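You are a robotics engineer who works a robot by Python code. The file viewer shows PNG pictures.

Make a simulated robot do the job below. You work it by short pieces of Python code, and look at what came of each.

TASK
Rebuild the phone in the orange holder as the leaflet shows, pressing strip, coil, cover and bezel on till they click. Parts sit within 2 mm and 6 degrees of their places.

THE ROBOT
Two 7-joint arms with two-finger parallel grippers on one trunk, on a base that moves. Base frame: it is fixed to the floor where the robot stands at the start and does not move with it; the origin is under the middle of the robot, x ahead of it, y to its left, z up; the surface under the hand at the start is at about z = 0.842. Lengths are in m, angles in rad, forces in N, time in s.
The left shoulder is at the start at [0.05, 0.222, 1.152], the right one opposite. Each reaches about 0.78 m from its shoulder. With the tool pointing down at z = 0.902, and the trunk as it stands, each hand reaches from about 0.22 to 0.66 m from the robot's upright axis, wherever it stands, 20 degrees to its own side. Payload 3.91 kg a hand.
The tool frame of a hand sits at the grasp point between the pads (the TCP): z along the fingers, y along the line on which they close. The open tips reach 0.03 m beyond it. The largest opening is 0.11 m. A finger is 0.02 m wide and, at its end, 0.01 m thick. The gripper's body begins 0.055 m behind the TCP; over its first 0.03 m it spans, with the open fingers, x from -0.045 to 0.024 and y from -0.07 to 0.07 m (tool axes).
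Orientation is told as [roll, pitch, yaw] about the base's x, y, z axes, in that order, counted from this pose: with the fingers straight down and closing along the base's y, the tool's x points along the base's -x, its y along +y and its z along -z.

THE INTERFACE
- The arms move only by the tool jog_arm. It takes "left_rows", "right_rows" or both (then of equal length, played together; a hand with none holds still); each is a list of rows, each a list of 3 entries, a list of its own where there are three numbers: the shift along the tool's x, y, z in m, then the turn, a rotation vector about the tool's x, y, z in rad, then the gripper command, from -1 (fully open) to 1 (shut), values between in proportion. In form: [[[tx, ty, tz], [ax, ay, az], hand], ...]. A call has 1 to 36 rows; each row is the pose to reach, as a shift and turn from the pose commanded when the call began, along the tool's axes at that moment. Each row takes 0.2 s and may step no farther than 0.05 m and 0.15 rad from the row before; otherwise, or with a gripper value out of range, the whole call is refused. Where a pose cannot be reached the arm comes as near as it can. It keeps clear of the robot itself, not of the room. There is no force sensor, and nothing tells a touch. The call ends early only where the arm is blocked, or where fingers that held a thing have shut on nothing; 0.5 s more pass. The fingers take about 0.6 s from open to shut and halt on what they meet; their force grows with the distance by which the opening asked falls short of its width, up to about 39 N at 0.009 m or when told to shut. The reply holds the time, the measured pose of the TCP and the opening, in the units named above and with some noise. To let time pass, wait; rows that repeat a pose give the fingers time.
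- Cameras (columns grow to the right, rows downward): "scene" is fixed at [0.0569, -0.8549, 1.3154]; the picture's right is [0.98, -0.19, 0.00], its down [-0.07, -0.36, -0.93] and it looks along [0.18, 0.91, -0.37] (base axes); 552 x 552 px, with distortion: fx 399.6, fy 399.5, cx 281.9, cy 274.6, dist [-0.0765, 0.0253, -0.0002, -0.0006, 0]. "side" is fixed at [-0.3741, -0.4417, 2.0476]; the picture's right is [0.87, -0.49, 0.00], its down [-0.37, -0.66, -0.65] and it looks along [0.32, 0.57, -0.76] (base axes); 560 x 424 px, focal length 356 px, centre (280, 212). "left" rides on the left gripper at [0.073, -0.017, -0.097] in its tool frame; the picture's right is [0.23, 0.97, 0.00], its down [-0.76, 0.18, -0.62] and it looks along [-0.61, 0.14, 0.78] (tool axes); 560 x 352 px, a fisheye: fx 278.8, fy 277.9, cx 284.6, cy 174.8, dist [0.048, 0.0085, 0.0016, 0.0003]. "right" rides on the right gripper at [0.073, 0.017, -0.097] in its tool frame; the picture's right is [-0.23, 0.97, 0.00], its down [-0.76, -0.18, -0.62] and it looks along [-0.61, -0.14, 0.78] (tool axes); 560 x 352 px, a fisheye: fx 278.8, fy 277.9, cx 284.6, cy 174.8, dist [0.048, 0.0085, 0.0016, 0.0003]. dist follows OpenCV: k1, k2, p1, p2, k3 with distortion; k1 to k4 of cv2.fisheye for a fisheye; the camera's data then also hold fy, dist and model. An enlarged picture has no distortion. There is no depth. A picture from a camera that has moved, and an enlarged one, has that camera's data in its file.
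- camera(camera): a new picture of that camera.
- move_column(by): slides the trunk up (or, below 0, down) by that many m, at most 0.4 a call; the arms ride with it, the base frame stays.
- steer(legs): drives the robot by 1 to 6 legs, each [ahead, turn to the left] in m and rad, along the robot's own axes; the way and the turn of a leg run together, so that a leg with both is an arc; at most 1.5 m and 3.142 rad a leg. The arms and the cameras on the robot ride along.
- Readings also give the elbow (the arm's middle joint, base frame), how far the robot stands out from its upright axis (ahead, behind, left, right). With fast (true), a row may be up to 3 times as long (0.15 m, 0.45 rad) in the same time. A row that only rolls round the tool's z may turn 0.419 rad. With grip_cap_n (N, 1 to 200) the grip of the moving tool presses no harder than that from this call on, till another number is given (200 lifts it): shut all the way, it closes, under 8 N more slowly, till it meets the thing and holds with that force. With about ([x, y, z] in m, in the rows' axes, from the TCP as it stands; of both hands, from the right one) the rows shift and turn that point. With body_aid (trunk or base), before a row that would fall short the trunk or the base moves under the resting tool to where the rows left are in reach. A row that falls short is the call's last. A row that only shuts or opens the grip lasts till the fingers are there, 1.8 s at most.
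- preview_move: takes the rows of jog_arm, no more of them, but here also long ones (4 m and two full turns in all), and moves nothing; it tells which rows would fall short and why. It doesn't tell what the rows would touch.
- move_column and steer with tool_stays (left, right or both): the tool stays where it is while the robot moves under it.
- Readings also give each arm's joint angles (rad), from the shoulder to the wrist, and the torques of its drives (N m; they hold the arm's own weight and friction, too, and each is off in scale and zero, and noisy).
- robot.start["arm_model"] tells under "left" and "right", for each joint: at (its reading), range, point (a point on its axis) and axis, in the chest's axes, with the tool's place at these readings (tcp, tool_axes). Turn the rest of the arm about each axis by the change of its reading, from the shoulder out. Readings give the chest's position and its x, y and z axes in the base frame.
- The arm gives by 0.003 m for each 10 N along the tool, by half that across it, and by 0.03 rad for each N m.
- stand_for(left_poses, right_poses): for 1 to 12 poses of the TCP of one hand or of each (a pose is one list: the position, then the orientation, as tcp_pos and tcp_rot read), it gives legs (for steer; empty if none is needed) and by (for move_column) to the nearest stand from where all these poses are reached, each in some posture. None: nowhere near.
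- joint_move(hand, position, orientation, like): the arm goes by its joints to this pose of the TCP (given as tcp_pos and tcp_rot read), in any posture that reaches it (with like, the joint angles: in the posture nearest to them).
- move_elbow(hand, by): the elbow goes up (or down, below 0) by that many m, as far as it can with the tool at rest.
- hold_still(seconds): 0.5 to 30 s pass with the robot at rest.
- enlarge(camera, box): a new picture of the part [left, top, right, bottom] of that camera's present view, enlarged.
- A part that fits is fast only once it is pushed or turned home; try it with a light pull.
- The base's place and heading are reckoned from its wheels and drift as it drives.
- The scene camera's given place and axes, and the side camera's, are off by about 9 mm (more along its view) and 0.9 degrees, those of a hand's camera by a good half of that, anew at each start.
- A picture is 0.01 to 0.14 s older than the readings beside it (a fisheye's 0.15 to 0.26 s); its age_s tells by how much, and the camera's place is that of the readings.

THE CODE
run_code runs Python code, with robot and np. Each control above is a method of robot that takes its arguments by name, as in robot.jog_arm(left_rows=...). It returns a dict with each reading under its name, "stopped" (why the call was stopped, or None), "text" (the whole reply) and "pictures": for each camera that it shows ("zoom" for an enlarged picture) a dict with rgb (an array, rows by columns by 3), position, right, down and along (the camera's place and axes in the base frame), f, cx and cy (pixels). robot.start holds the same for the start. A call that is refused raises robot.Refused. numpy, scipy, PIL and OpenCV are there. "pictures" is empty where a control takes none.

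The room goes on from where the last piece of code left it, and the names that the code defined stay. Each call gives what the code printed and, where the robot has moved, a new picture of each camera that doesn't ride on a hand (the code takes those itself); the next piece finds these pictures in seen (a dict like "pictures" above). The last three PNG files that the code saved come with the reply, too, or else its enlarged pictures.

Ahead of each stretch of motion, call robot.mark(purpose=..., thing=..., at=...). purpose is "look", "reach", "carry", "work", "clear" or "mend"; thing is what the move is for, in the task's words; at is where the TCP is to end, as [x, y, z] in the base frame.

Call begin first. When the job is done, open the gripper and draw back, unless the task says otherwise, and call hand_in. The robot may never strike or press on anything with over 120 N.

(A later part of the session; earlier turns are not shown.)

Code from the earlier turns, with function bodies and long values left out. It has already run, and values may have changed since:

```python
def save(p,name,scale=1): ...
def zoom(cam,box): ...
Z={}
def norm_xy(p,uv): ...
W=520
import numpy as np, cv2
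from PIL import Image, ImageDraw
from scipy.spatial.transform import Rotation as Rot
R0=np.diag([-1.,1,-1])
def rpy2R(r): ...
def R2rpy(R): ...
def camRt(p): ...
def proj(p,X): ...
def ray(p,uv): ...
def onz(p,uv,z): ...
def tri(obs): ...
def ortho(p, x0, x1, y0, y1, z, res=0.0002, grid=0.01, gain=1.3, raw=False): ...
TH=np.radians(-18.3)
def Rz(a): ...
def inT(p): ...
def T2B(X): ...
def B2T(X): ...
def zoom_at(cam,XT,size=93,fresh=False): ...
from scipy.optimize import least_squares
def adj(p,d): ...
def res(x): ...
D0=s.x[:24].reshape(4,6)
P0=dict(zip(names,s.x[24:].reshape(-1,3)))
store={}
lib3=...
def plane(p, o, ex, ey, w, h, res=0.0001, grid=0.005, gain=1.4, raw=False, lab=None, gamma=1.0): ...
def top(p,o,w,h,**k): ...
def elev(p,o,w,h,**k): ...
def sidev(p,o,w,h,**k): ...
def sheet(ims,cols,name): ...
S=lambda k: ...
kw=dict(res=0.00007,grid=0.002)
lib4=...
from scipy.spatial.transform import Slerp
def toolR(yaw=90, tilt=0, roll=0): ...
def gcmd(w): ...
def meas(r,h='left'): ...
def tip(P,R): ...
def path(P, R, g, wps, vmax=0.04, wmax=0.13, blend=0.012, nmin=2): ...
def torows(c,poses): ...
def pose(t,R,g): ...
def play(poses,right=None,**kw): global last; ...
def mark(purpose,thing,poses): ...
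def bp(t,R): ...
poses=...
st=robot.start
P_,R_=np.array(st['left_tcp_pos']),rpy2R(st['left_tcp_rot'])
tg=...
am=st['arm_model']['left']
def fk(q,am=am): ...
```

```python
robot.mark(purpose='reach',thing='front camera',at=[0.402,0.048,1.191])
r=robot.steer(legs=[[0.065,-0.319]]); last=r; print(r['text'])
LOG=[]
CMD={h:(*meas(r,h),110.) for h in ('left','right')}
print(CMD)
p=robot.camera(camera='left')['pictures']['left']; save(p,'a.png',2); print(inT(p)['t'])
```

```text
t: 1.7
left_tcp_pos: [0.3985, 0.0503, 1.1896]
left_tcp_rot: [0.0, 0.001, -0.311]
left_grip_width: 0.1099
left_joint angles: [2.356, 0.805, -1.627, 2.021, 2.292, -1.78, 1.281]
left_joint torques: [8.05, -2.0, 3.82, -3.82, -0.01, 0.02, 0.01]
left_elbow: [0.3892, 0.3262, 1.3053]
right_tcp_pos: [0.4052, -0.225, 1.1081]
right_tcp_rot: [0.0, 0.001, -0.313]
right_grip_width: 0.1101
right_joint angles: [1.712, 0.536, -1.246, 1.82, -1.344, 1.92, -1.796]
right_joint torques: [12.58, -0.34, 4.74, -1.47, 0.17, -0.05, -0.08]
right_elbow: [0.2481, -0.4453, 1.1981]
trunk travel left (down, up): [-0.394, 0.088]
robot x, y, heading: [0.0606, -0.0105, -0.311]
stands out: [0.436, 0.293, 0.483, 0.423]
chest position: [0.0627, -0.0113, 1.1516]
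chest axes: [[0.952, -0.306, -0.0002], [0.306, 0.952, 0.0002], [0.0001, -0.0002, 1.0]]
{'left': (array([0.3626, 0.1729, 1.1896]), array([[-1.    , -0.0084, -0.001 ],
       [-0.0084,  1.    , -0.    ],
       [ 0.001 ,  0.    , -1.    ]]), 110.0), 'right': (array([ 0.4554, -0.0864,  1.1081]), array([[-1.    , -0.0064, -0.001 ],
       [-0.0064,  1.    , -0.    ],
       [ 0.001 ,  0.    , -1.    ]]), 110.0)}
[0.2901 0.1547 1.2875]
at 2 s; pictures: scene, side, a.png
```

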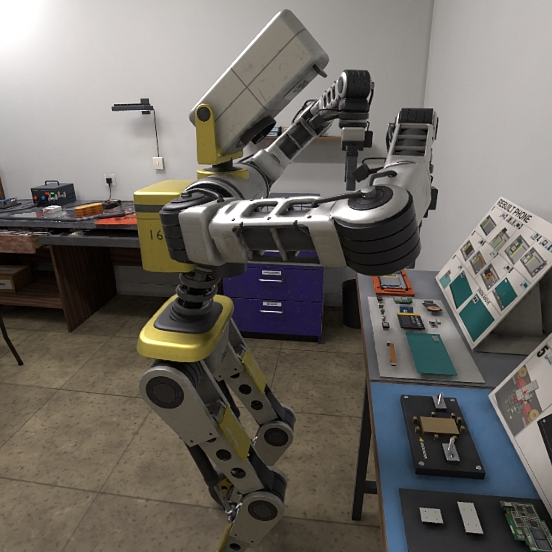

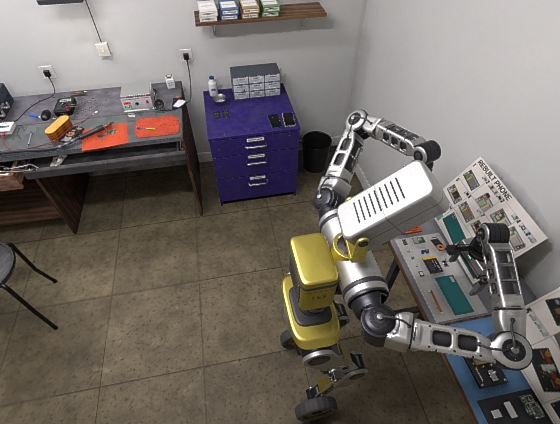

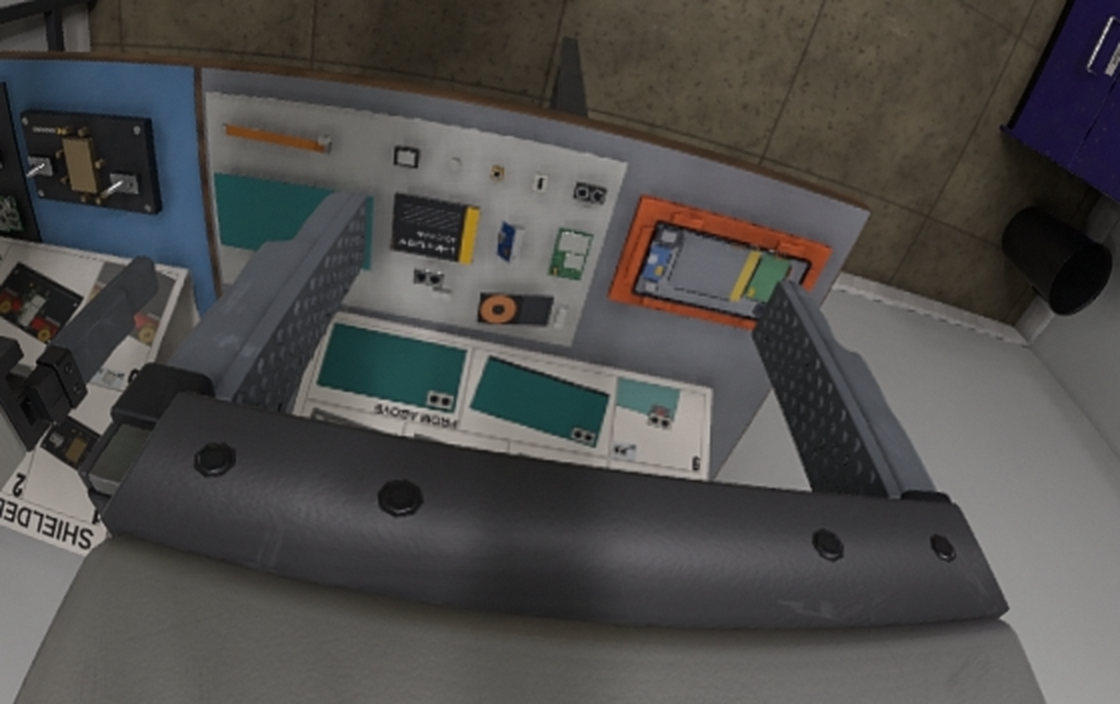

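```python
for n,X in dict(ph=[.51,.34,.856],mb=[.50,.20,.856],bat=[.51,.09,.856],coil=[.58,.15,.85],strip=[.48,-.05,.85]).items():
    store['L1_'+n]=zoom_at('left',X,76)
for n,X in dict(bat=[.51,.08,.856],bez=[.58,.10,.85],strip=[.48,-.05,.85],cov=[.55,-.04,.85]).items():
    store['R1_'+n]=zoom_at('right',X,110)
store['L1_fa']=zoom('left',[135,85,215,165]); store['L1_fb']=zoom('left',[360,125,440,205])
store['S1_f']=zoom_at('scene',[.3626,.1729,1.19],60)
store['D1_a']=zoom_at('side',[.52,.12,.85],80)
r1_=last
# commanded pose: level, with the chest's heading
CMD['left']=(np.array([0.3627,0.1722,1.1900]),Rz(0.0080)@R0,110.)
CMD['right']=(CMD['right'][0],Rz(0.0075)@R0,110.)
pl=path(*CMD['left'],[([455,140,990],toolR(yaw=80),30),([465,136,915],toolR(),22)])
pr=path(*CMD['right'],[([235,-400,980],None,None)])
n=max(len(pl),len(pr)); pr+= [pr[-1]]*(n-len(pr)); pl+=[pl[-1]]*(n-len(pl))
print(n,robot.preview_move(left_rows=torows(CMD['left'],pl),right_rows=torows(CMD['right'],pr))['text'])
```

```text
15 every row is in reach
at 2 s; pictures: scene, side, 099_zoom.png, 100_zoom.png, 101_zoom.png
```

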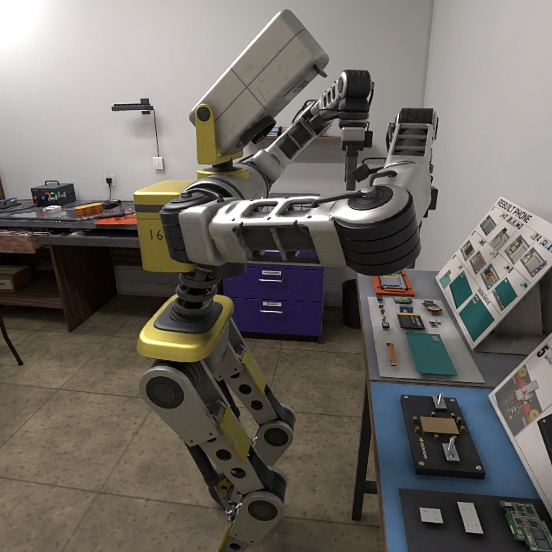

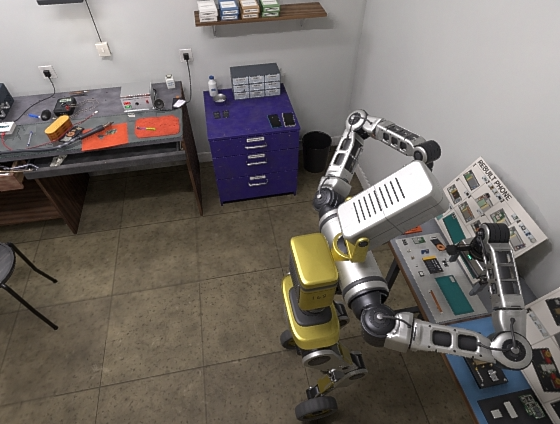

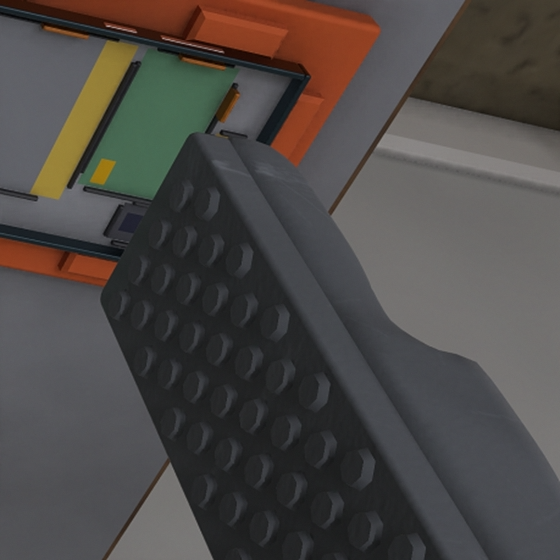

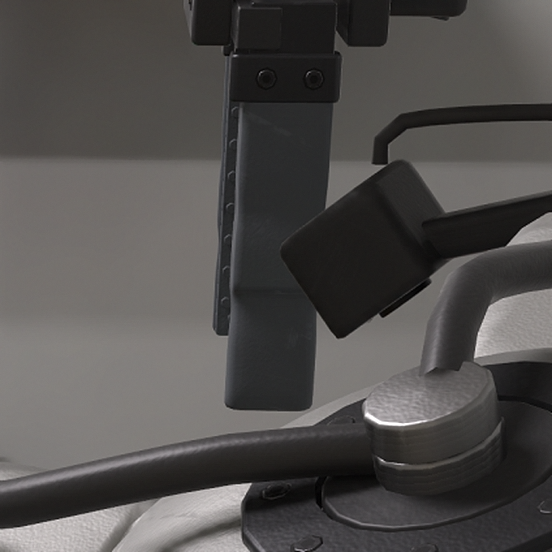

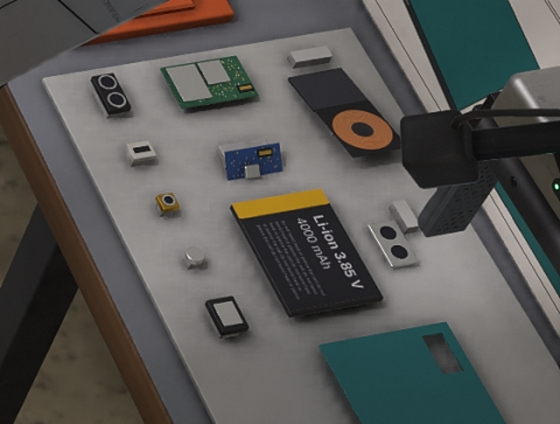

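```python
pl=path(*CMD['left'],[([455,140,975],toolR(yaw=82),30),([465,136,885],toolR(),22)])
pr=path(*CMD['right'],[([235,-400,980],None,None)],nmin=len(pl))
mark('reach','front camera',pl)
r=play(pl,pr); print(r['text'])
p=robot.camera(camera='left')['pictures']['left']; save(p,'a.png',2)
p=zoom_at('scene',[.465,.136,.875],60); store['S2']=p; save(p,'b.png',2)
p=zoom_at('left',[.465,.136,.865],120); store['L2']=p; save(p,'c.png',2)
```

```text
t 5.4 stopped None cmd tip [465. 136. 885.] meas-cmd [-0.97  0.06 -0.6 ] rot(deg) [ 0.   -0.17  0.21] w 0.0225
t: 5.4
left_tcp_pos: [0.4832, -0.0165, 0.9144]
left_tcp_rot: [-0.003, 0.0, 1.255]
left_grip_width: 0.0225
left_joint angles: [1.941, 0.524, -2.201, 1.915, 1.751, -1.063, 2.808]
left_joint torques: [11.15, -0.49, 4.63, -1.46, -0.05, 0.07, -0.04]
left_elbow: [0.4594, 0.2342, 1.2394]
right_tcp_pos: [0.0975, -0.4538, 1.0099]
right_tcp_rot: [0.002, 0.001, -0.313]
right_grip_width: 0.1101
right_joint angles: [1.682, 2.192, -1.426, 2.482, -1.422, 1.766, -2.841]
right_joint torques: [-1.8, -1.7, 3.58, -1.11, 0.08, -0.05, -0.11]
right_elbow: [-0.1848, -0.4293, 1.1407]
left joints allow a turn about the tool's z of: [5.76, -0.349]
right joints allow a turn about the tool's z of: [5.934, -0.175]
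trunk travel left (down, up): [-0.394, 0.088]
robot x, y, heading: [0.0608, -0.0106, -0.311]
stands out: [0.459, 0.293, 0.427, 0.536]
chest position: [0.0632, -0.011, 1.1559]
chest axes: [[0.9519, -0.3063, 0.0001], [0.3063, 0.9519, 0.0001], [-0.0001, -0.0001, 1.0]]
at 5 s; pictures: scene, side, a.png, b.png, c.png
```

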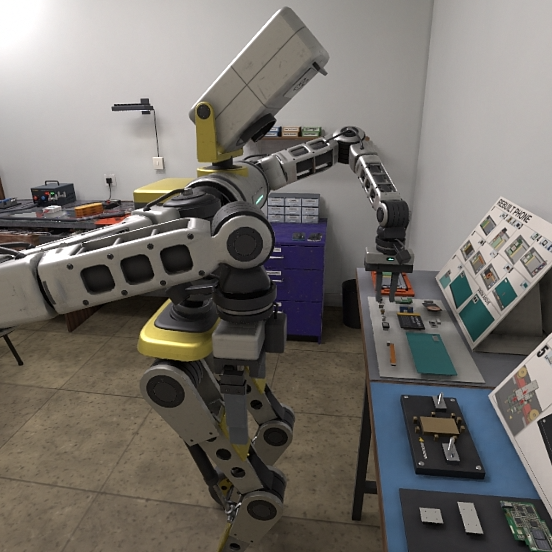

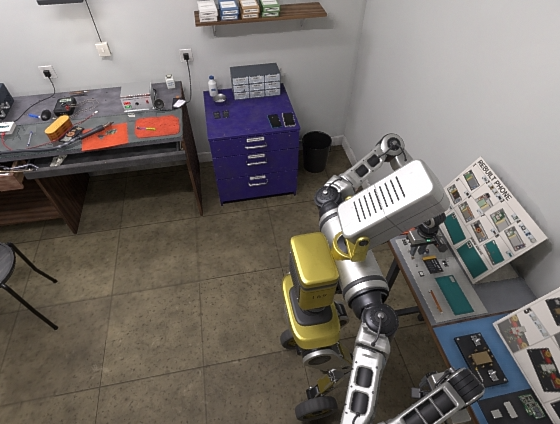

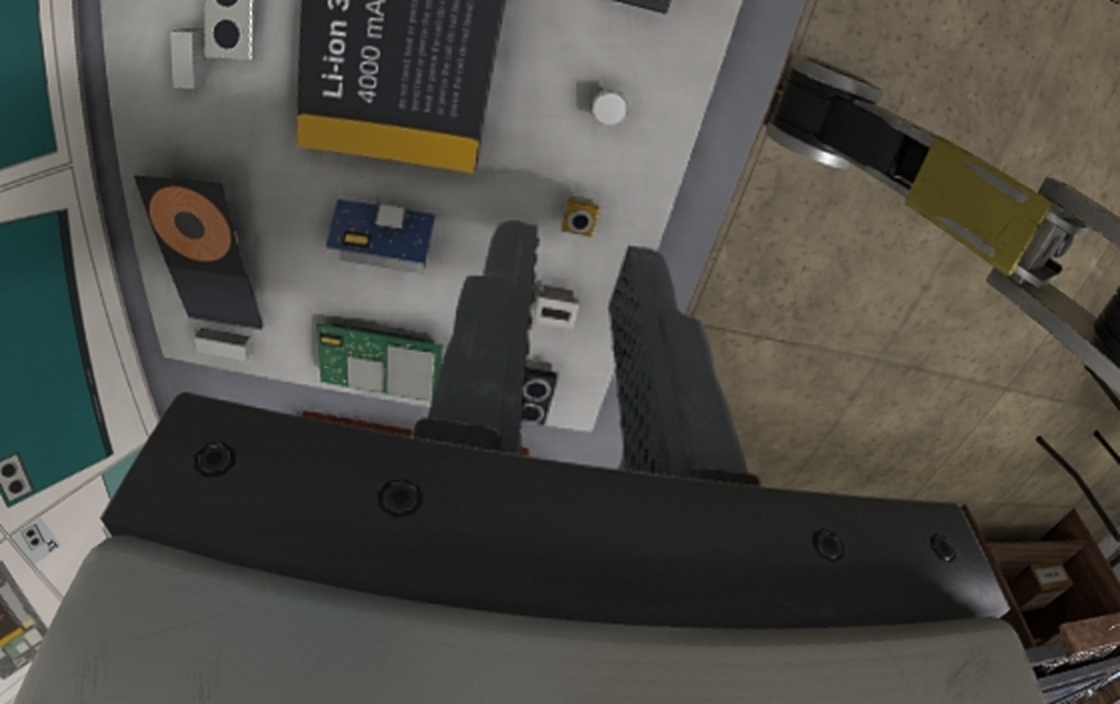

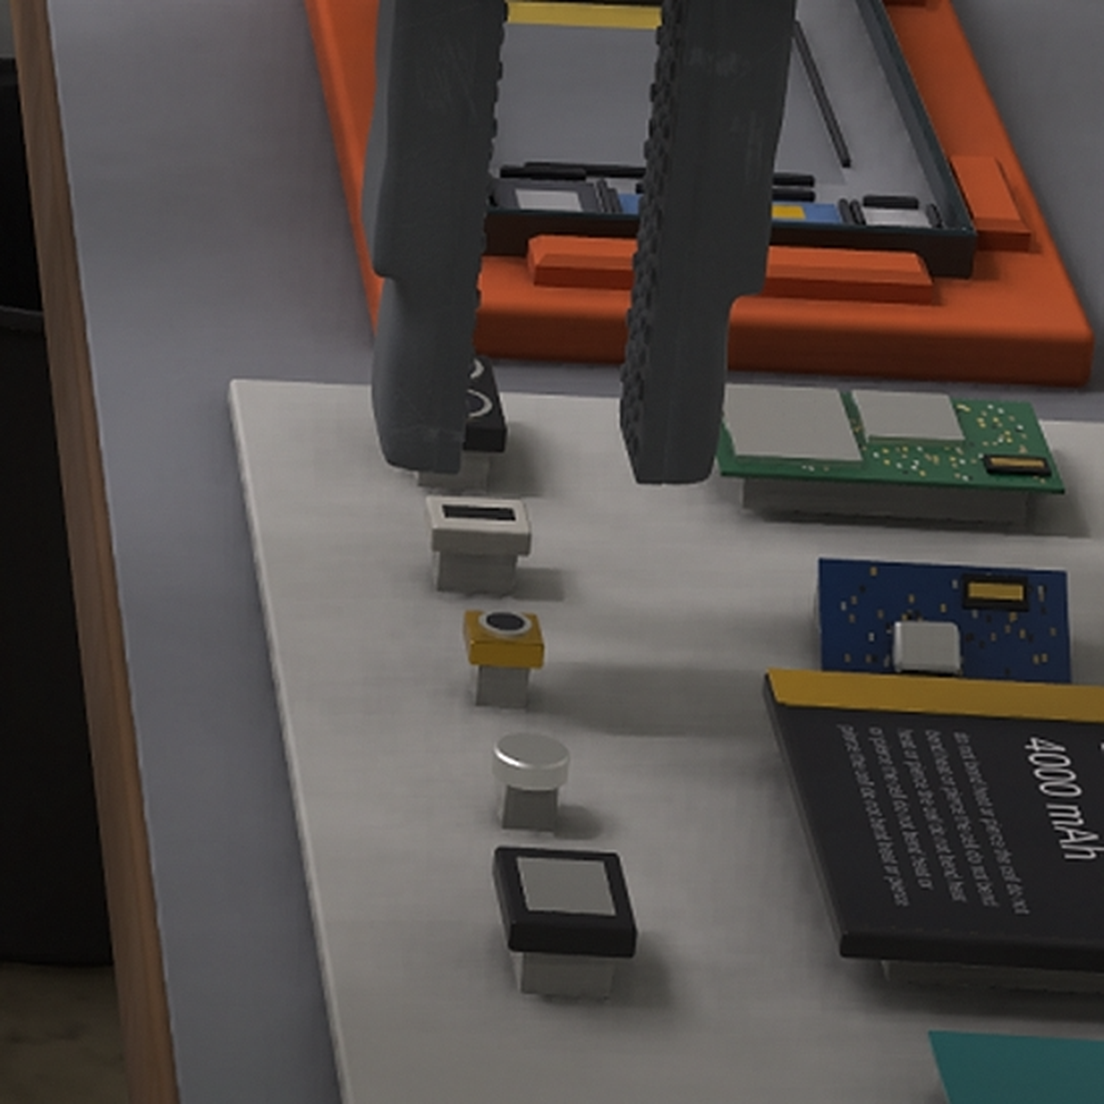

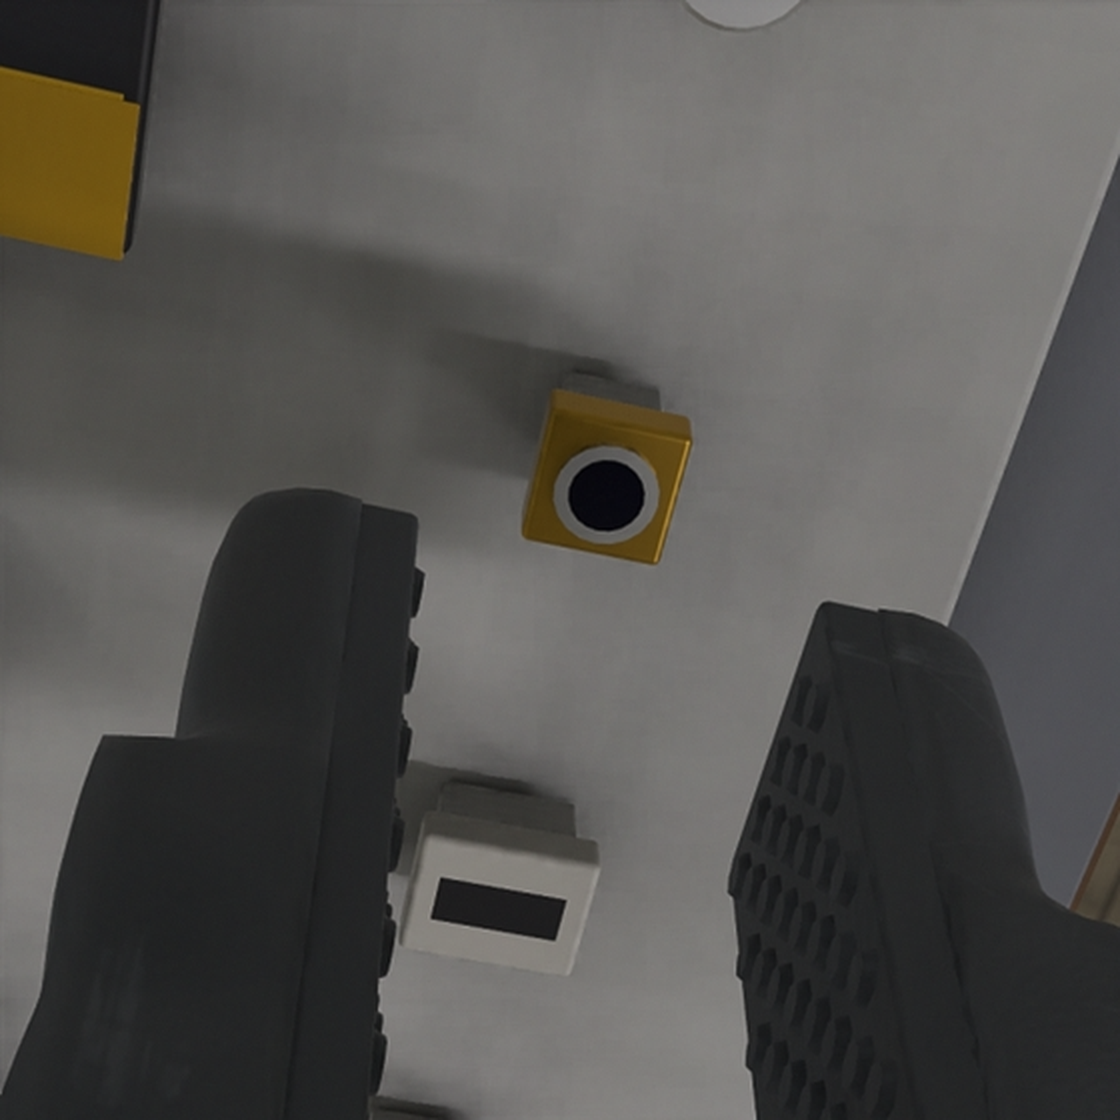

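```python
lib5=r'''
from scipy.ndimage import gaussian_filter1d, map_coordinates
def lm_axes(L):
    R=Rot.from_euler('xyz',L.get('rot',(0,0,0)),degrees=True).as_matrix(); return R@[0,-1,0],R@[1,0,0]
def peak(g,c,w):
    a=int(max(1,round(c-w)));b=int(min(len(g)-2,round(c+w))); i=a+int(np.argmax(g[a:b+1]))
    lo=i;hi=i
    while lo>0 and g[lo-1]>0.5*g[i] and g[lo-1]<=g[lo]*1.02: lo-=1
    while hi<len(g)-1 and g[hi+1]>0.5*g[i] and g[hi+1]<=g[hi]*1.02: hi+=1
    ww=g[lo:hi+1]-0.5*g[i]; return float((np.arange(lo,hi+1)*ww).sum()/(ww.sum()+1e-9)),g[i]
def find(q,L,search=1.5):
    res=0.05; ex,ey=lm_axes(L); X=np.array(L['X'],float); k=L['k']
    if k=='rect': hu,hv=L['s'][0]/2,L['s'][1]/2
    elif k=='circ': hu=hv=L['s']
    else: hu=hv=L.get('len',5.)
    W,H=2*(hv+search+1),2*(hu+search+1)
    cs=proj(q,(X+np.array([[a*hv*ex+b*hu*ey] for a in(-1,1) for b in(-1,1)])[:,0])/1000); h,w=q['rgb'].shape[:2]
    R,t=camRt(q)
    if (X/1000-t)@R[:,2]<0.02 or cs.min()<4 or cs[:,0].max()>w-4 or cs[:,1].max()>h-4: return None
    im=plane(q,X/1000,ex,ey,W/1000,H/1000,res=res/1000,raw=True); I=im.astype(float); ny,nx=I.shape[:2]; cx,cy=nx/2-.5,ny/2-.5
    def prof(ax,a,b):
        a,b=sorted((int(a),int(b))); m=I[a:b+1].mean(0) if ax==0 else I[:,a:b+1].mean(1)
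        return np.linalg.norm(gaussian_filter1d(m,2,axis=0,order=1),axis=1)
    S=search/res; x,y=cx,cy; sz=None
    if k=='rect':
        for it in range(3):
            out=[]
            for ax,hh,ho,c0,co in ((0,hv,hu,cx,y),(1,hu,hv,cy,x)):
                g=prof(ax,co-.7*ho/res,co+.7*ho/res); sh=np.arange(-S,S+1); gs=gaussian_filter1d(g,3); ii=np.arange(len(g))
                s0=sh[np.argmax(np.sqrt(np.interp(c0+sh-hh/res,ii,gs)*np.interp(c0+sh+hh/res,ii,gs)))]
                a,ga=peak(g,c0+s0-hh/res,7);b,gb=peak(g,c0+s0+hh/res,7); out.append(((a+b)/2,(b-a)*res,min(ga,gb)))
            x,y=out[0][0],out[1][0]
        sz=(out[1][1],out[0][1]); st=min(out[0][2],out[1][2]); ok=abs(sz[0]-2*hu)<0.5 and abs(sz[1]-2*hv)<0.6 and st>1.0
    elif k=='circ':
        an=np.linspace(0,2*np.pi,48,endpoint=False); Ib=cv2.GaussianBlur(I,(0,0),2.5)
        G=np.sqrt((np.gradient(Ib,axis=0)**2+np.gradient(Ib,axis=1)**2).sum(2)); r=hu/res
        sh=np.arange(-S,S+1,2); A,B=np.meshgrid(sh,sh)
        sc=np.sqrt(map_coordinates(G,[cy+B[...,None]+r*np.sin(an),cx+A[...,None]+r*np.cos(an)],order=1)).mean(-1); i=np.argmax(sc); x,y=cx+A.flat[i],cy+B.flat[i]
        for it in range(3):
            rr=np.arange(r-16,r+17); pk=np.array([peak(map_coordinates(G,[y+rr*np.sin(a),x+rr*np.cos(a)],order=1),16,7) for a in an]); rad=rr[0]+pk[:,0]
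            M=np.c_[np.cos(an),np.sin(an),np.ones(48)]; wv=np.ones(48)
            for j in range(4):
                s=np.linalg.lstsq(M*wv[:,None],rad*wv,rcond=None)[0]; e=rad-M@s; wv=1/np.sqrt(1+(e/1.5)**2)
            x+=s[0];y+=s[1];r=s[2]
        sz=(r*res,); st=np.percentile(pk[:,1],15); ok=abs(r*res-hu)<0.3 and np.percentile(np.abs(e),85)<3.5 and st>1.0
    else:
        su,sv=L['s']  # direction (in u, v) of the inside
        for it in range(3):
            x,ga=peak(prof(0,y-su*1/res,y-su*hu/res),cx,S); y,gb=peak(prof(1,x-sv*1/res,x-sv*hv/res),cy,S)
        st=min(ga,gb); ok=st>1.0; sz=()
    Xm=X+(x-cx)*res*ex-(y-cy)*res*ey
    vis=(im*1.4).clip(0,255).astype('uint8').copy(); col=(0,255,0) if ok else (255,0,0)
    if k=='rect': cv2.rectangle(vis,(int(round(x-sz[1]/2/res)),int(round(y-sz[0]/2/res))),(int(round(x+sz[1]/2/res)),int(round(y+sz[0]/2/res))),col,1)
    elif k=='circ': cv2.circle(vis,(int(round(x)),int(round(y))),int(round(abs(r))),col,1)
    else: cv2.drawMarker(vis,(int(round(x)),int(round(y))),col,cv2.MARKER_CROSS,200,1)
    return dict(uv=proj(q,Xm/1000),d=Xm-X,sz=np.round(sz,2),st=round(float(st),1),ok=bool(ok),vis=vis)
def thumb(f,txt,n=130):
    im=Image.fromarray(f['vis']); s=n/max(im.size); im=im.resize((int(im.width*s),int(im.height*s)),Image.LANCZOS); ImageDraw.Draw(im).text((1,1),txt,fill=(255,0,255)); return im
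'''
exec(lib5)
g=lambda n:P0[n]*1000
LM=dict(
 fc=dict(k='circ',s=2.45,X=g('fc')), ear=dict(k='rect',s=(10,4),X=g('ear')),
 rl0=dict(k='circ',s=4.3,X=g('rl0')),rl1=dict(k='circ',s=4.3,X=g('rl1')),
 spk=dict(k='rect',s=(11.2,14.5),X=g('spk')), mc=dict(k='rect',s=(7.6,2.3),X=g('mc')),
 bc=dict(k='rect',s=(7.6,2.3),X=g('bc'),rot=(39,0,0)), z0=dict(k='circ',s=4.7,X=g('z0')), z1=dict(k='circ',s=4.7,X=g('z1')),
 cc=dict(k='circ',s=5.9,X=g('cc'),rot=(-11,0,0)),
 b01=dict(k='cor',s=(1,-1),X=g('b01')), b11=dict(k='cor',s=(-1,-1),X=g('b11')),
 v01=dict(k='cor',s=(1,-1),X=g('v01')), v11=dict(k='cor',s=(-1,-1),X=g('v11')), v00=dict(k='cor',s=(1,1),X=g('v00')),
 u11=dict(k='cor',s=(-1,-1),X=g('u11'),rot=(39,0,0),len=4),
 m11=dict(k='cor',s=(-1,-1),X=np.array([552.3,227,850.2])),
 c11=dict(k='cor',s=(-1,-1),X=g('c11'),rot=(-11,0,1)),
 matFR=dict(k='cor',s=(-1,-1),X=g('matFR')),
 ypb=dict(k='rect',s=(9.1,5),X=np.array([524.5,294.9,850.5])), ypg=dict(k='rect',s=(9.1,5),X=np.array([524.8,390.9,850.5])),
 wpb=dict(k='rect',s=(9,7.5),X=np.array([514.4,285.7,850.5])), gps=dict(k='rect',s=(9.7,12.7),X=np.array([489.2,292.5,850.5])),
 dk0=dict(k='rect',s=(7.2,7.9),X=np.array([540.9,409.5,850.5])), dk1=dict(k='rect',s=(7.2,7.9),X=np.array([540.9,422.5,850.5])),
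 ys10=dict(k='cor',s=(-1,1),X=np.array([537.8,371.8,850.5])),
)
for n,X in dict(a=[.53,.15,.85],b=[.50,.21,.85],c=[.59,.18,.85],d=[.58,.10,.85],e=[.53,.11,.85],f=[.55,.22,.85]).items(): store['L2_'+n]=zoom_at('left',X,110)
store['D2_a']=zoom_at('side',[.52,.08,.85],80)
for k in Z:
    if k[0] in 'srhd': store[{'s':'S','r':'R','h':'L','d':'D'}[k[0]]+'_'+k]=Z[k]
def grp(k): return k[0] if k[0] in 'SD' else k.split('_')[0]
POSE={}
def Q(k):
    q=dict(store[k]); q['R'],q['t']=POSE[grp(k)]; return q
for gname,k,i in (('S','S_a',0),('D','D_d1',1),('L','L_top',2),('R','R_bez',3)):
    q=adj(store[k],D0[i]); POSE[gname]=(q['R'],q['t'])
def carry(k0,k):
    a=inT(store[k0]); b=inT(store[k]); R,t=POSE[grp(k0)]
    return b['R']@a['R'].T@R, b['t']+b['R']@a['R'].T@(t-a['t'])
POSE['L1']=carry('L_top','L1_ph');POSE['L2']=carry('L_top','L2');POSE['R1']=carry('R_bez','R1_bat')
ims=[]
for k in store:
    if grp(k) in('L1','L2','R1'):
        for n in ('fc','spk','z1','cc','rl0','ypb','ear'):
            f=find(Q(k),LM[n],5)
            if f: print(k,n,np.round(f['d'],2),f['sz'],f['st'],f['ok']); ims.append(thumb(f,k+' '+n))
sheet(ims,9,'a.png')
```

```text
L1_ph ypb [-1.34  2.64  0.  ] [9.25 5.03] 8.0 True
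L1_mb fc [-0.25  2.23  0.  ] [2.63] 14.2 True
L1_mb rl0 [-0.71  2.3   0.  ] [4.23] 14.7 True
L1_mb ear [-0.46  2.41  0.  ] [10.06  4.04] 20.3 True
L1_bat fc [-0.24  2.26  0.  ] [2.64] 16.2 True
L1_bat spk [-0.07  2.2   0.  ] [11.17 14.16] 17.2 True
L1_bat z1 [-0.49  3.07  0.  ] [4.63] 12.7 True
L1_coil z1 [-0.49  3.03  0.  ] [4.63] 12.5 True
L1_coil cc [-0.4   2.46 -0.48] [6.17] 9.8 True
R1_bat fc [0.35 0.62 0.  ] [2.64] 18.4 True
R1_bat spk [0.33 0.82 0.  ] [11.16 14.11] 18.1 True
R1_bat z1 [0.21 1.51 0.  ] [4.65] 0.4 False
R1_bat cc [ 0.14  1.22 -0.24] [6.16] 10.6 True
R1_bez z1 [0.07 1.49 0.  ] [4.6] 0.4 False
R1_bez cc [ 0.03  1.1  -0.21] [6.17] 10.3 True
L2 fc [-3.45  1.08  0.  ] [2.64] 19.9 True
L2 ear [-3.89  1.16  0.  ] [10.06  4.08] 27.3 True
L2_b rl0 [-4.42  1.05  0.  ] [4.26] 18.8 True
L2_c cc [-3.2   3.58 -0.69] [6.26] 9.0 False
L2_d z1 [-3.14  3.08  0.  ] [4.67] 23.2 True
L2_d cc [-3.22  3.57 -0.69] [6.27] 8.7 False
L2_f ypb [ 0.74 -0.68  0.  ] [9.13 5.07] 0.1 False
at 5 s; pictures: a.png
```

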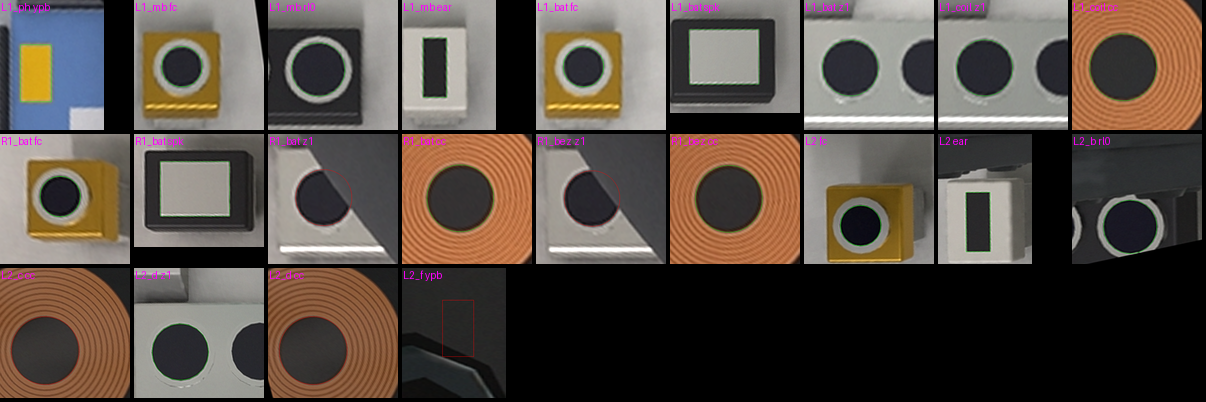

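```python
LM['fc']['s']=2.64;LM['cc']['s']=6.2;LM['spk']['s']=(11.2,14.15);LM['z0']['s']=LM['z1']['s']=4.64;LM['rl0']['s']=LM['rl1']['s']=4.24
def pert(Rt,d): return Rot.from_rotvec(d[3:]).as_matrix()@Rt[0],Rt[1]+d[:3]
def withpose(p,Rt): return dict(f=p['f'],cx=p['cx'],cy=p['cy'],R=Rt[0],t=Rt[1])
def collect(gn,search,names=None):
    ob=[]
    for k in store:
        if grp(k)==gn:
            for n in (names or LM):
                f=find(Q(k),LM[n],search)
                if f and f['ok']: ob.append((k,n,f))
    return ob
def pnp(gn,ob,sr=0.01,st_=0.005):
    def r_(d):
        Rt=pert(POSE[gn],d)
        return np.r_[np.concatenate([(proj(withpose(store[k],Rt),LM[n]['X']/1000)-f['uv'])/store[k]['f']*np.linalg.norm(LM[n]['X']/1000-Rt[1])/0.00015 for k,n,f in ob]),d[:3]/st_,d[3:]/sr]
    s=least_squares(r_,np.zeros(6),loss='soft_l1',x_scale=0.001); POSE[gn]=pert(POSE[gn],s.x); return s
for gn in ('L1','R1','L2'):
    pnp(gn,collect(gn,5,['fc','spk','z1','cc','rl0','ypb','ear']))
OB={gn:collect(gn,1.2) for gn in POSE}
ims=[thumb(f,k+' '+n,100) for gn in OB for k,n,f in OB[gn]]
print({gn:len(OB[gn]) for gn in OB}); sheet(ims[:120],15,'a.png'); sheet(ims[120:],15,'b.png')
```

```text
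{'S': 93, 'D': 48, 'L': 38, 'R': 63, 'L1': 36, 'L2': 17, 'R1': 18}
at 5 s; pictures: a.png, b.png
```

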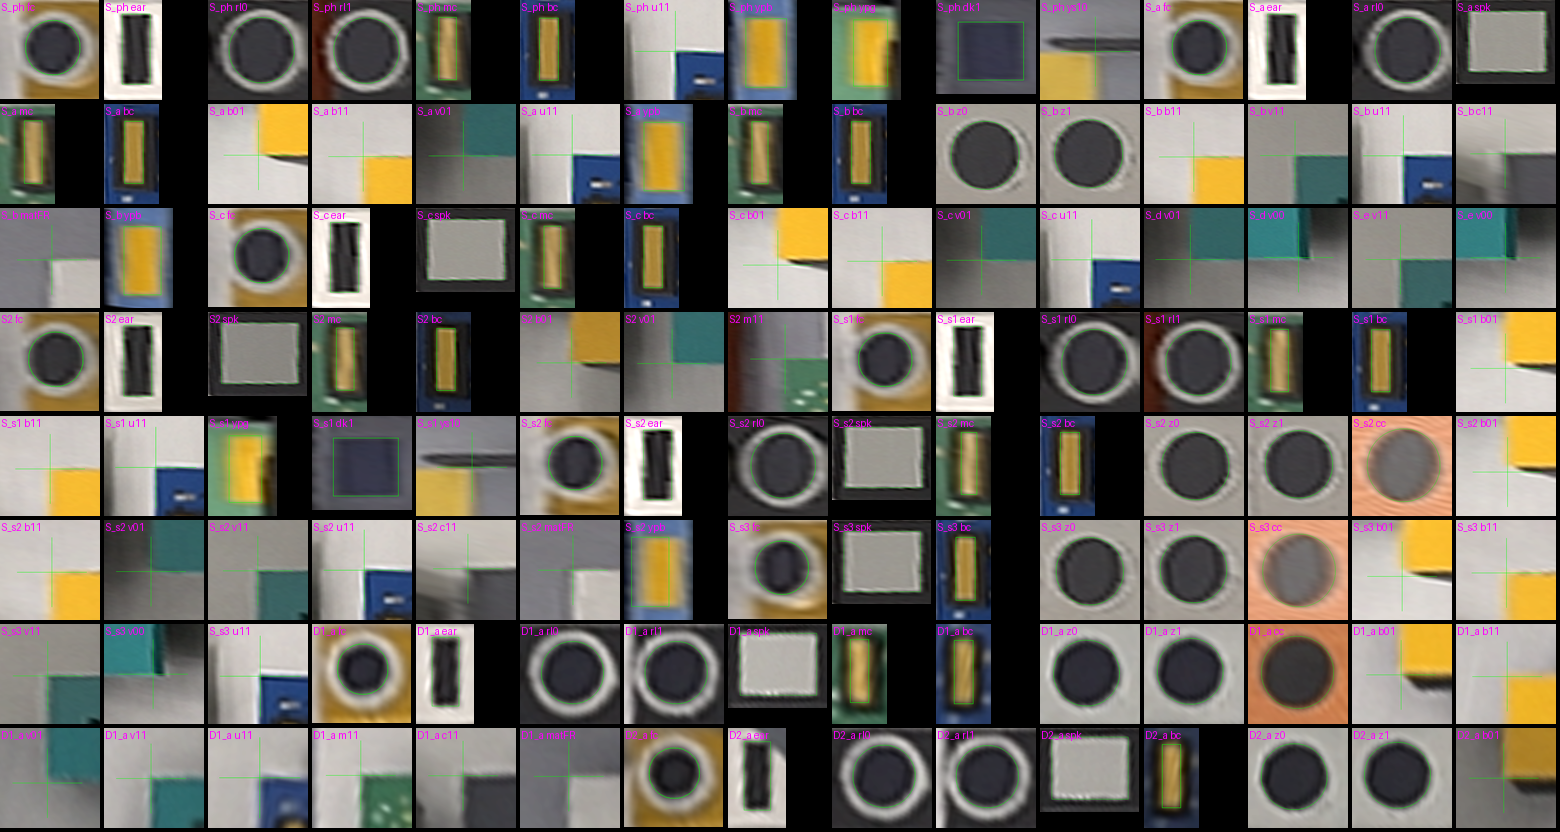

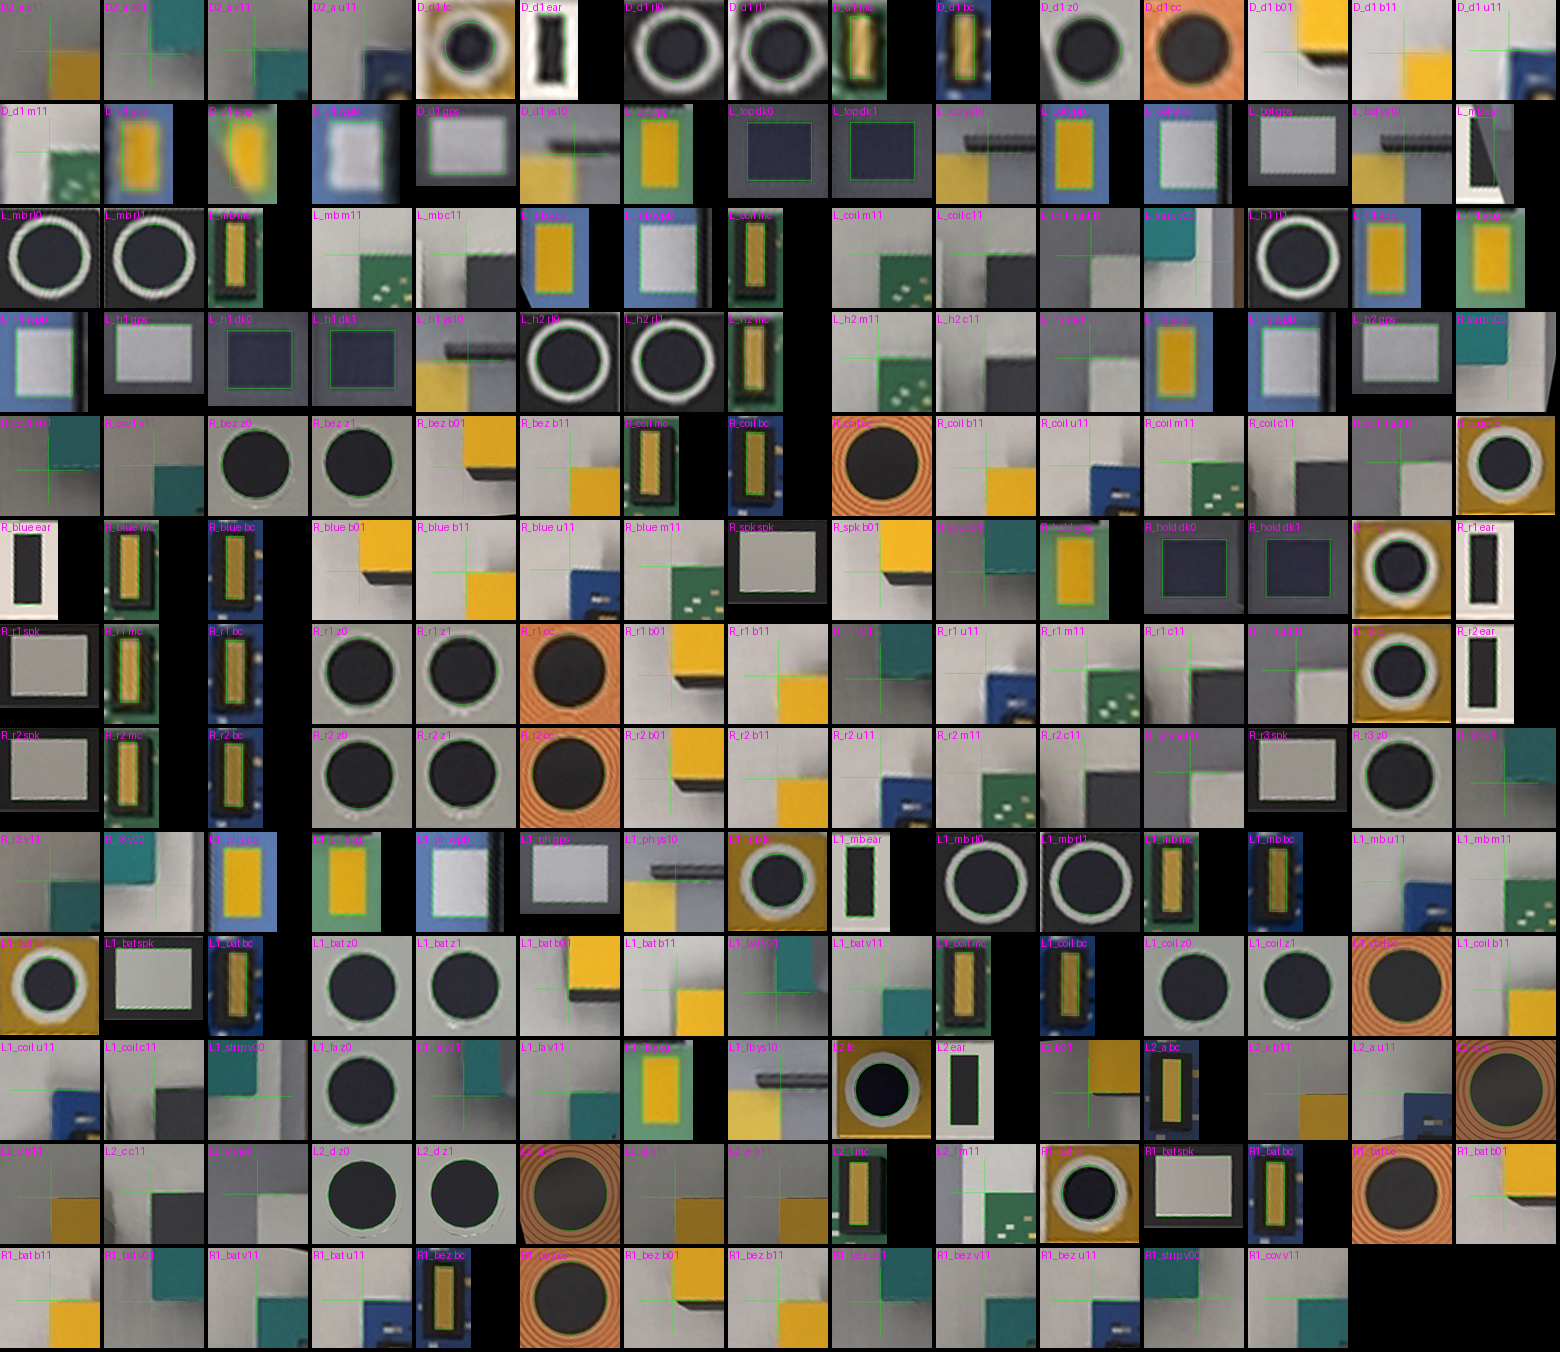

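```python
del LM['ys10']
bad={('S','ypg'),('D','ypg'),('L','ear'),('S','v00')}
for gn in OB: OB[gn]=[o for o in OB[gn] if o[1] in LM and (gn,o[1]) not in bad and not(o[1]=='v01' and gn!='S')]
def orth(M): u,s,v=np.linalg.svd(M); return u@v
NOM={'L':(orth(np.array([[0.2266,0.9740,0],[-0.7617,0.1772,-0.6231],[-0.607,0.1412,0.7821]]).T),np.array([0.073,-0.017,-0.097])),
     'R':(orth(np.array([[-0.2266,0.9740,0],[-0.7617,-0.1772,-0.6231],[-0.607,-0.1412,0.7821]]).T),np.array([0.073,0.017,-0.097]))}
def mul(a,b): return a[0]@b[0],a[0]@b[1]+a[1]
def inv(a): return a[0].T,-a[0].T@a[1]
def rep(gn):
    k=[k for k in store if grp(k)==gn][0]; q=inT(store[k]); return q['R'],q['t']
store['S_fl']=Z['fl']
# finger corner picks: (picture, group of the tool, uv, (sx,sy), width)
FP=[('S_fl','L',np.array([316,904])/2,(1,1),110),('S_fl','L',np.array([427,901])/2,(-1,1),110),
('L_h2','L',np.array([645,118])/2.5,(1,-1),110),('L_h2','L',np.array([649,468])/2.5,(-1,-1),110),
('L1_fb','L1',np.array([191,131.]),(1,1),110),('L1_fb','L1',np.array([99,298.]),(-1,1),110),
('R_r1','R',np.array([933,549])/2.5,(1,1),110),('R_r1','R',np.array([927,822])/2.5,(-1,1),110),('R_r3','R',np.array([318,943])/2.5,(1,-1),110),('R_r3','R',np.array([437,1172])/2.5,(-1,-1),110),
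('S2','L2',np.array([461,473])/2,(1,1),22.5),('S2','L2',np.array([635,484])/2,(1,-1),22.5),('S2','L2',np.array([619,426])/2,(-1,-1),22.5),
('L2','L2',np.array([419,514])/2,(1,-1),22.5),('L2','L2',np.array([820,600])/2,(1,1),22.5),('L2','L2',np.array([729,875])/2,(-1,1),22.5)]
WC=np.array([.5,.2,.88])
def Wof(d): R=Rot.from_rotvec(d[3:]).as_matrix(); return R,WC-R@WC+d[:3]
LEVEL=[['ypb','ypg','wpb','gps','dk0','dk1'],['rl0','rl1'],['z0','z1'],['b01','b11'],['v00','v11','v01']]
def BA(verbose=True):
    global HE,W,TOOL,FG
    gs=list(OB); ns=[n for n in LM if any(o[1]==n for gn in gs for o in OB[gn])]; REP={gn:rep(gn) for gn in gs}; ng=len(gs); X0=np.array([LM[n]['X'] for n in ns])/1000
    A={gn:(np.array([ns.index(o[1]) for o in OB[gn]],int),np.array([[store[o[0]][a] for a in('f','cx','cy')] for o in OB[gn]]).reshape(-1,3),np.array([o[2]['uv'] for o in OB[gn]]).reshape(-1,2),np.array([2. if LM[o[1]]['k']=='cor' else 1. for o in OB[gn]])) for gn in gs}
    def unpack(x):
        he={'L':pert(NOM['L'],x[:6]),'R':pert(NOM['R'],x[6:12])}; w1=Wof(x[12:18]); w0=Wof(x[12:18]+np.r_[x[18:20],0,0,0,x[20]]); fg=x[21:25]
        d=x[25:25+6*ng].reshape(-1,6); X=X0+x[25+6*ng:].reshape(-1,3); cam={};tool={}
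        for gn,dd in zip(gs,d):
            if gn in('S','D'): cam[gn]=pert(REP[gn],dd)
            else:
                tool[gn]=pert(mul(w0 if len(gn)==1 else w1,mul(REP[gn],inv(NOM[gn[0]]))),dd); cam[gn]=mul(tool[gn],he[gn[0]])
        return he,w1,fg,d,X,cam,tool
    def r_(x,parts=False):
        he,w1,fg,d,X,cam,tool=unpack(x); r={}
        for gn in gs:
            i,K,uv,sg=A[gn]; c=(X[i]-cam[gn][1])@cam[gn][0]
            r[gn]=((c[:,:2]/c[:,2:]*K[:,:1]+K[:,1:]+fg[2:4]*1000-uv)/(sg*np.maximum(0.25,0.00004*K[:,0]/c[:,2]))[:,None]).ravel()
        r['f']=np.concatenate([(proj(withpose(store[k],cam[grp(k)]),tool[gn][0]@[s[0]*(.01+fg[0]),s[1]*(w/2000+fg[1]),.03]+tool[gn][1])+fg[2:4]*1000-uv)/(1. if k[0]=='S' else 1.5) for k,gn,uv,s,w in FP])
        r['he']=x[:12]/np.array(([.004]*3+[.008]*3)*2); r['w']=x[12:21]/np.array([.01,.01,.01,.001,.001,.02,.005,.005,.01]); r['fg']=fg/[.0005,.0005,.0005,.0005]
        r['d']=np.concatenate([dd/([.009]*3+[.016]*3 if gn in('S','D') else [.0004]*3+[.001]*3) for gn,dd in zip(gs,d)])
        r['lev']=np.concatenate([(lambda z:(z-z.mean())/0.00005)(X[[ns.index(n) for n in g_ if n in ns],2]) for g_ in LEVEL])
        r['gauge']=np.r_[(X[ns.index('ypb')]-[.5245,.2949,.8505])/1e-5,(X[ns.index('ypb')][0]-X[ns.index('ypg')][0])/1e-5,(X-X0).ravel()/0.003]
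        return r if parts else np.concatenate(list(r.values()))
    s=least_squares(r_,np.zeros(25+6*ng+3*len(ns)),x_scale=0.001,max_nfev=8)
    s=least_squares(r_,s.x,loss='soft_l1',f_scale=2,x_scale=0.001,max_nfev=25)
    HE,W,FG,d,X,cam,TOOL=unpack(s.x); POSE.update(cam)
    for n,x in zip(ns,X): LM[n]['X']=x*1000
    if verbose:
        print({k:(round(float(np.sqrt(np.mean(v**2))),2),round(float(np.abs(v).max()),1)) for k,v in r_(s.x,True).items() if len(v)})
        print('he',s.x[:6]*1000,'W',s.x[12:21]*1000,'fg',FG*1000)
        for gn,dd in zip(gs,d): print(gn,np.round(dd*1000,2))
    return s
s=BA()
for n in LM: print(n,np.round(LM[n]['X'],2))
def show_tool(T,Rw=None):
    print('tip',np.round(tip(T[1],T[0]),2),'rot deg',np.round(np.degrees(Rot.from_matrix(T[0]@(toolR() if Rw is None else Rw).T).as_rotvec()),2))
show_tool(TOOL['L2']); show_tool(mul(rep('L2'),inv(NOM['L'])))
```

```text
{'S': (1.02, 5.9), 'D': (0.39, 1.1), 'L': (0.42, 1.2), 'R': (0.46, 1.2), 'L1': (0.58, 1.6), 'L2': (0.66, 1.5), 'R1': (0.41, 0.9), 'f': (1.59, 4.8), 'he': (0.72, 1.8), 'w': (0.45, 1.2), 'fg': (0.95, 1.7), 'd': (1.43, 6.7), 'lev': (0.21, 0.6), 'gauge': (0.19, 0.6)}
he [-0.6104 -2.4572 -0.902  -6.7296 -3.7662 -2.1558] W [ 3.1455  0.3558 -3.2424 -1.1682  0.0259 -2.525  -0.6093  0.902   4.495 ] fg [-0.2037  0.8663  0.2104  0.2677]
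S [ 9.46  2.68 -3.3  -6.83  1.56  3.08]
D [ 4.48 -7.51  2.81 -0.93 -2.31  6.25]
L [ 0.16  0.21  0.06  0.37 -0.34  1.5 ]
R [-0.17 -0.21 -0.59  0.08  0.23 -0.77]
L1 [ 0.13 -0.68 -0.05 -1.43 -1.38  1.05]
L2 [ 0.23  0.79  1.17 -1.72  2.05 -6.75]
R1 [-0.39 -0.05 -0.2  -0.47  0.1   1.34]
fc [466.42 136.31 853.7 ]
ear [466.4  172.4  853.04]
rl0 [466.37 208.   854.16]
rl1 [466.34 221.05 854.19]
spk [466.43  60.11 853.68]
mc [547.09 203.59 851.14]
bc [536.4  156.96 852.58]
z0 [584.25  83.12 845.85]
z1 [584.24  96.15 845.85]
cc [598.51 160.27 854.52]
b01 [500.75 127.36 853.21]
b11 [556.3  127.42 853.22]
v01 [508.5   33.96 850.31]
v11 [584.74  34.22 850.3 ]
v00 [ 508.19 -122.21  850.31]
u11 [546.51 161.08 854.27]
m11 [553.13 227.7  849.89]
c11 [614.68 210.83 844.35]
matFR [636.45 239.63 841.85]
ypb [524.5 294.9 850.5]
ypg [524.5  390.23 850.54]
wpb [514.4  285.61 850.54]
gps [489.37 292.34 850.53]
dk0 [540.4  408.84 850.54]
dk1 [540.4  421.9  850.54]
tip [468.41 136.67 881.45] rot deg [-0.17 -0.03 -0.43]
tip [465.26 135.48 883.45] rot deg [-0.   -0.15  0.1 ]
at 5 s; pictures: none, as the robot has not moved
```

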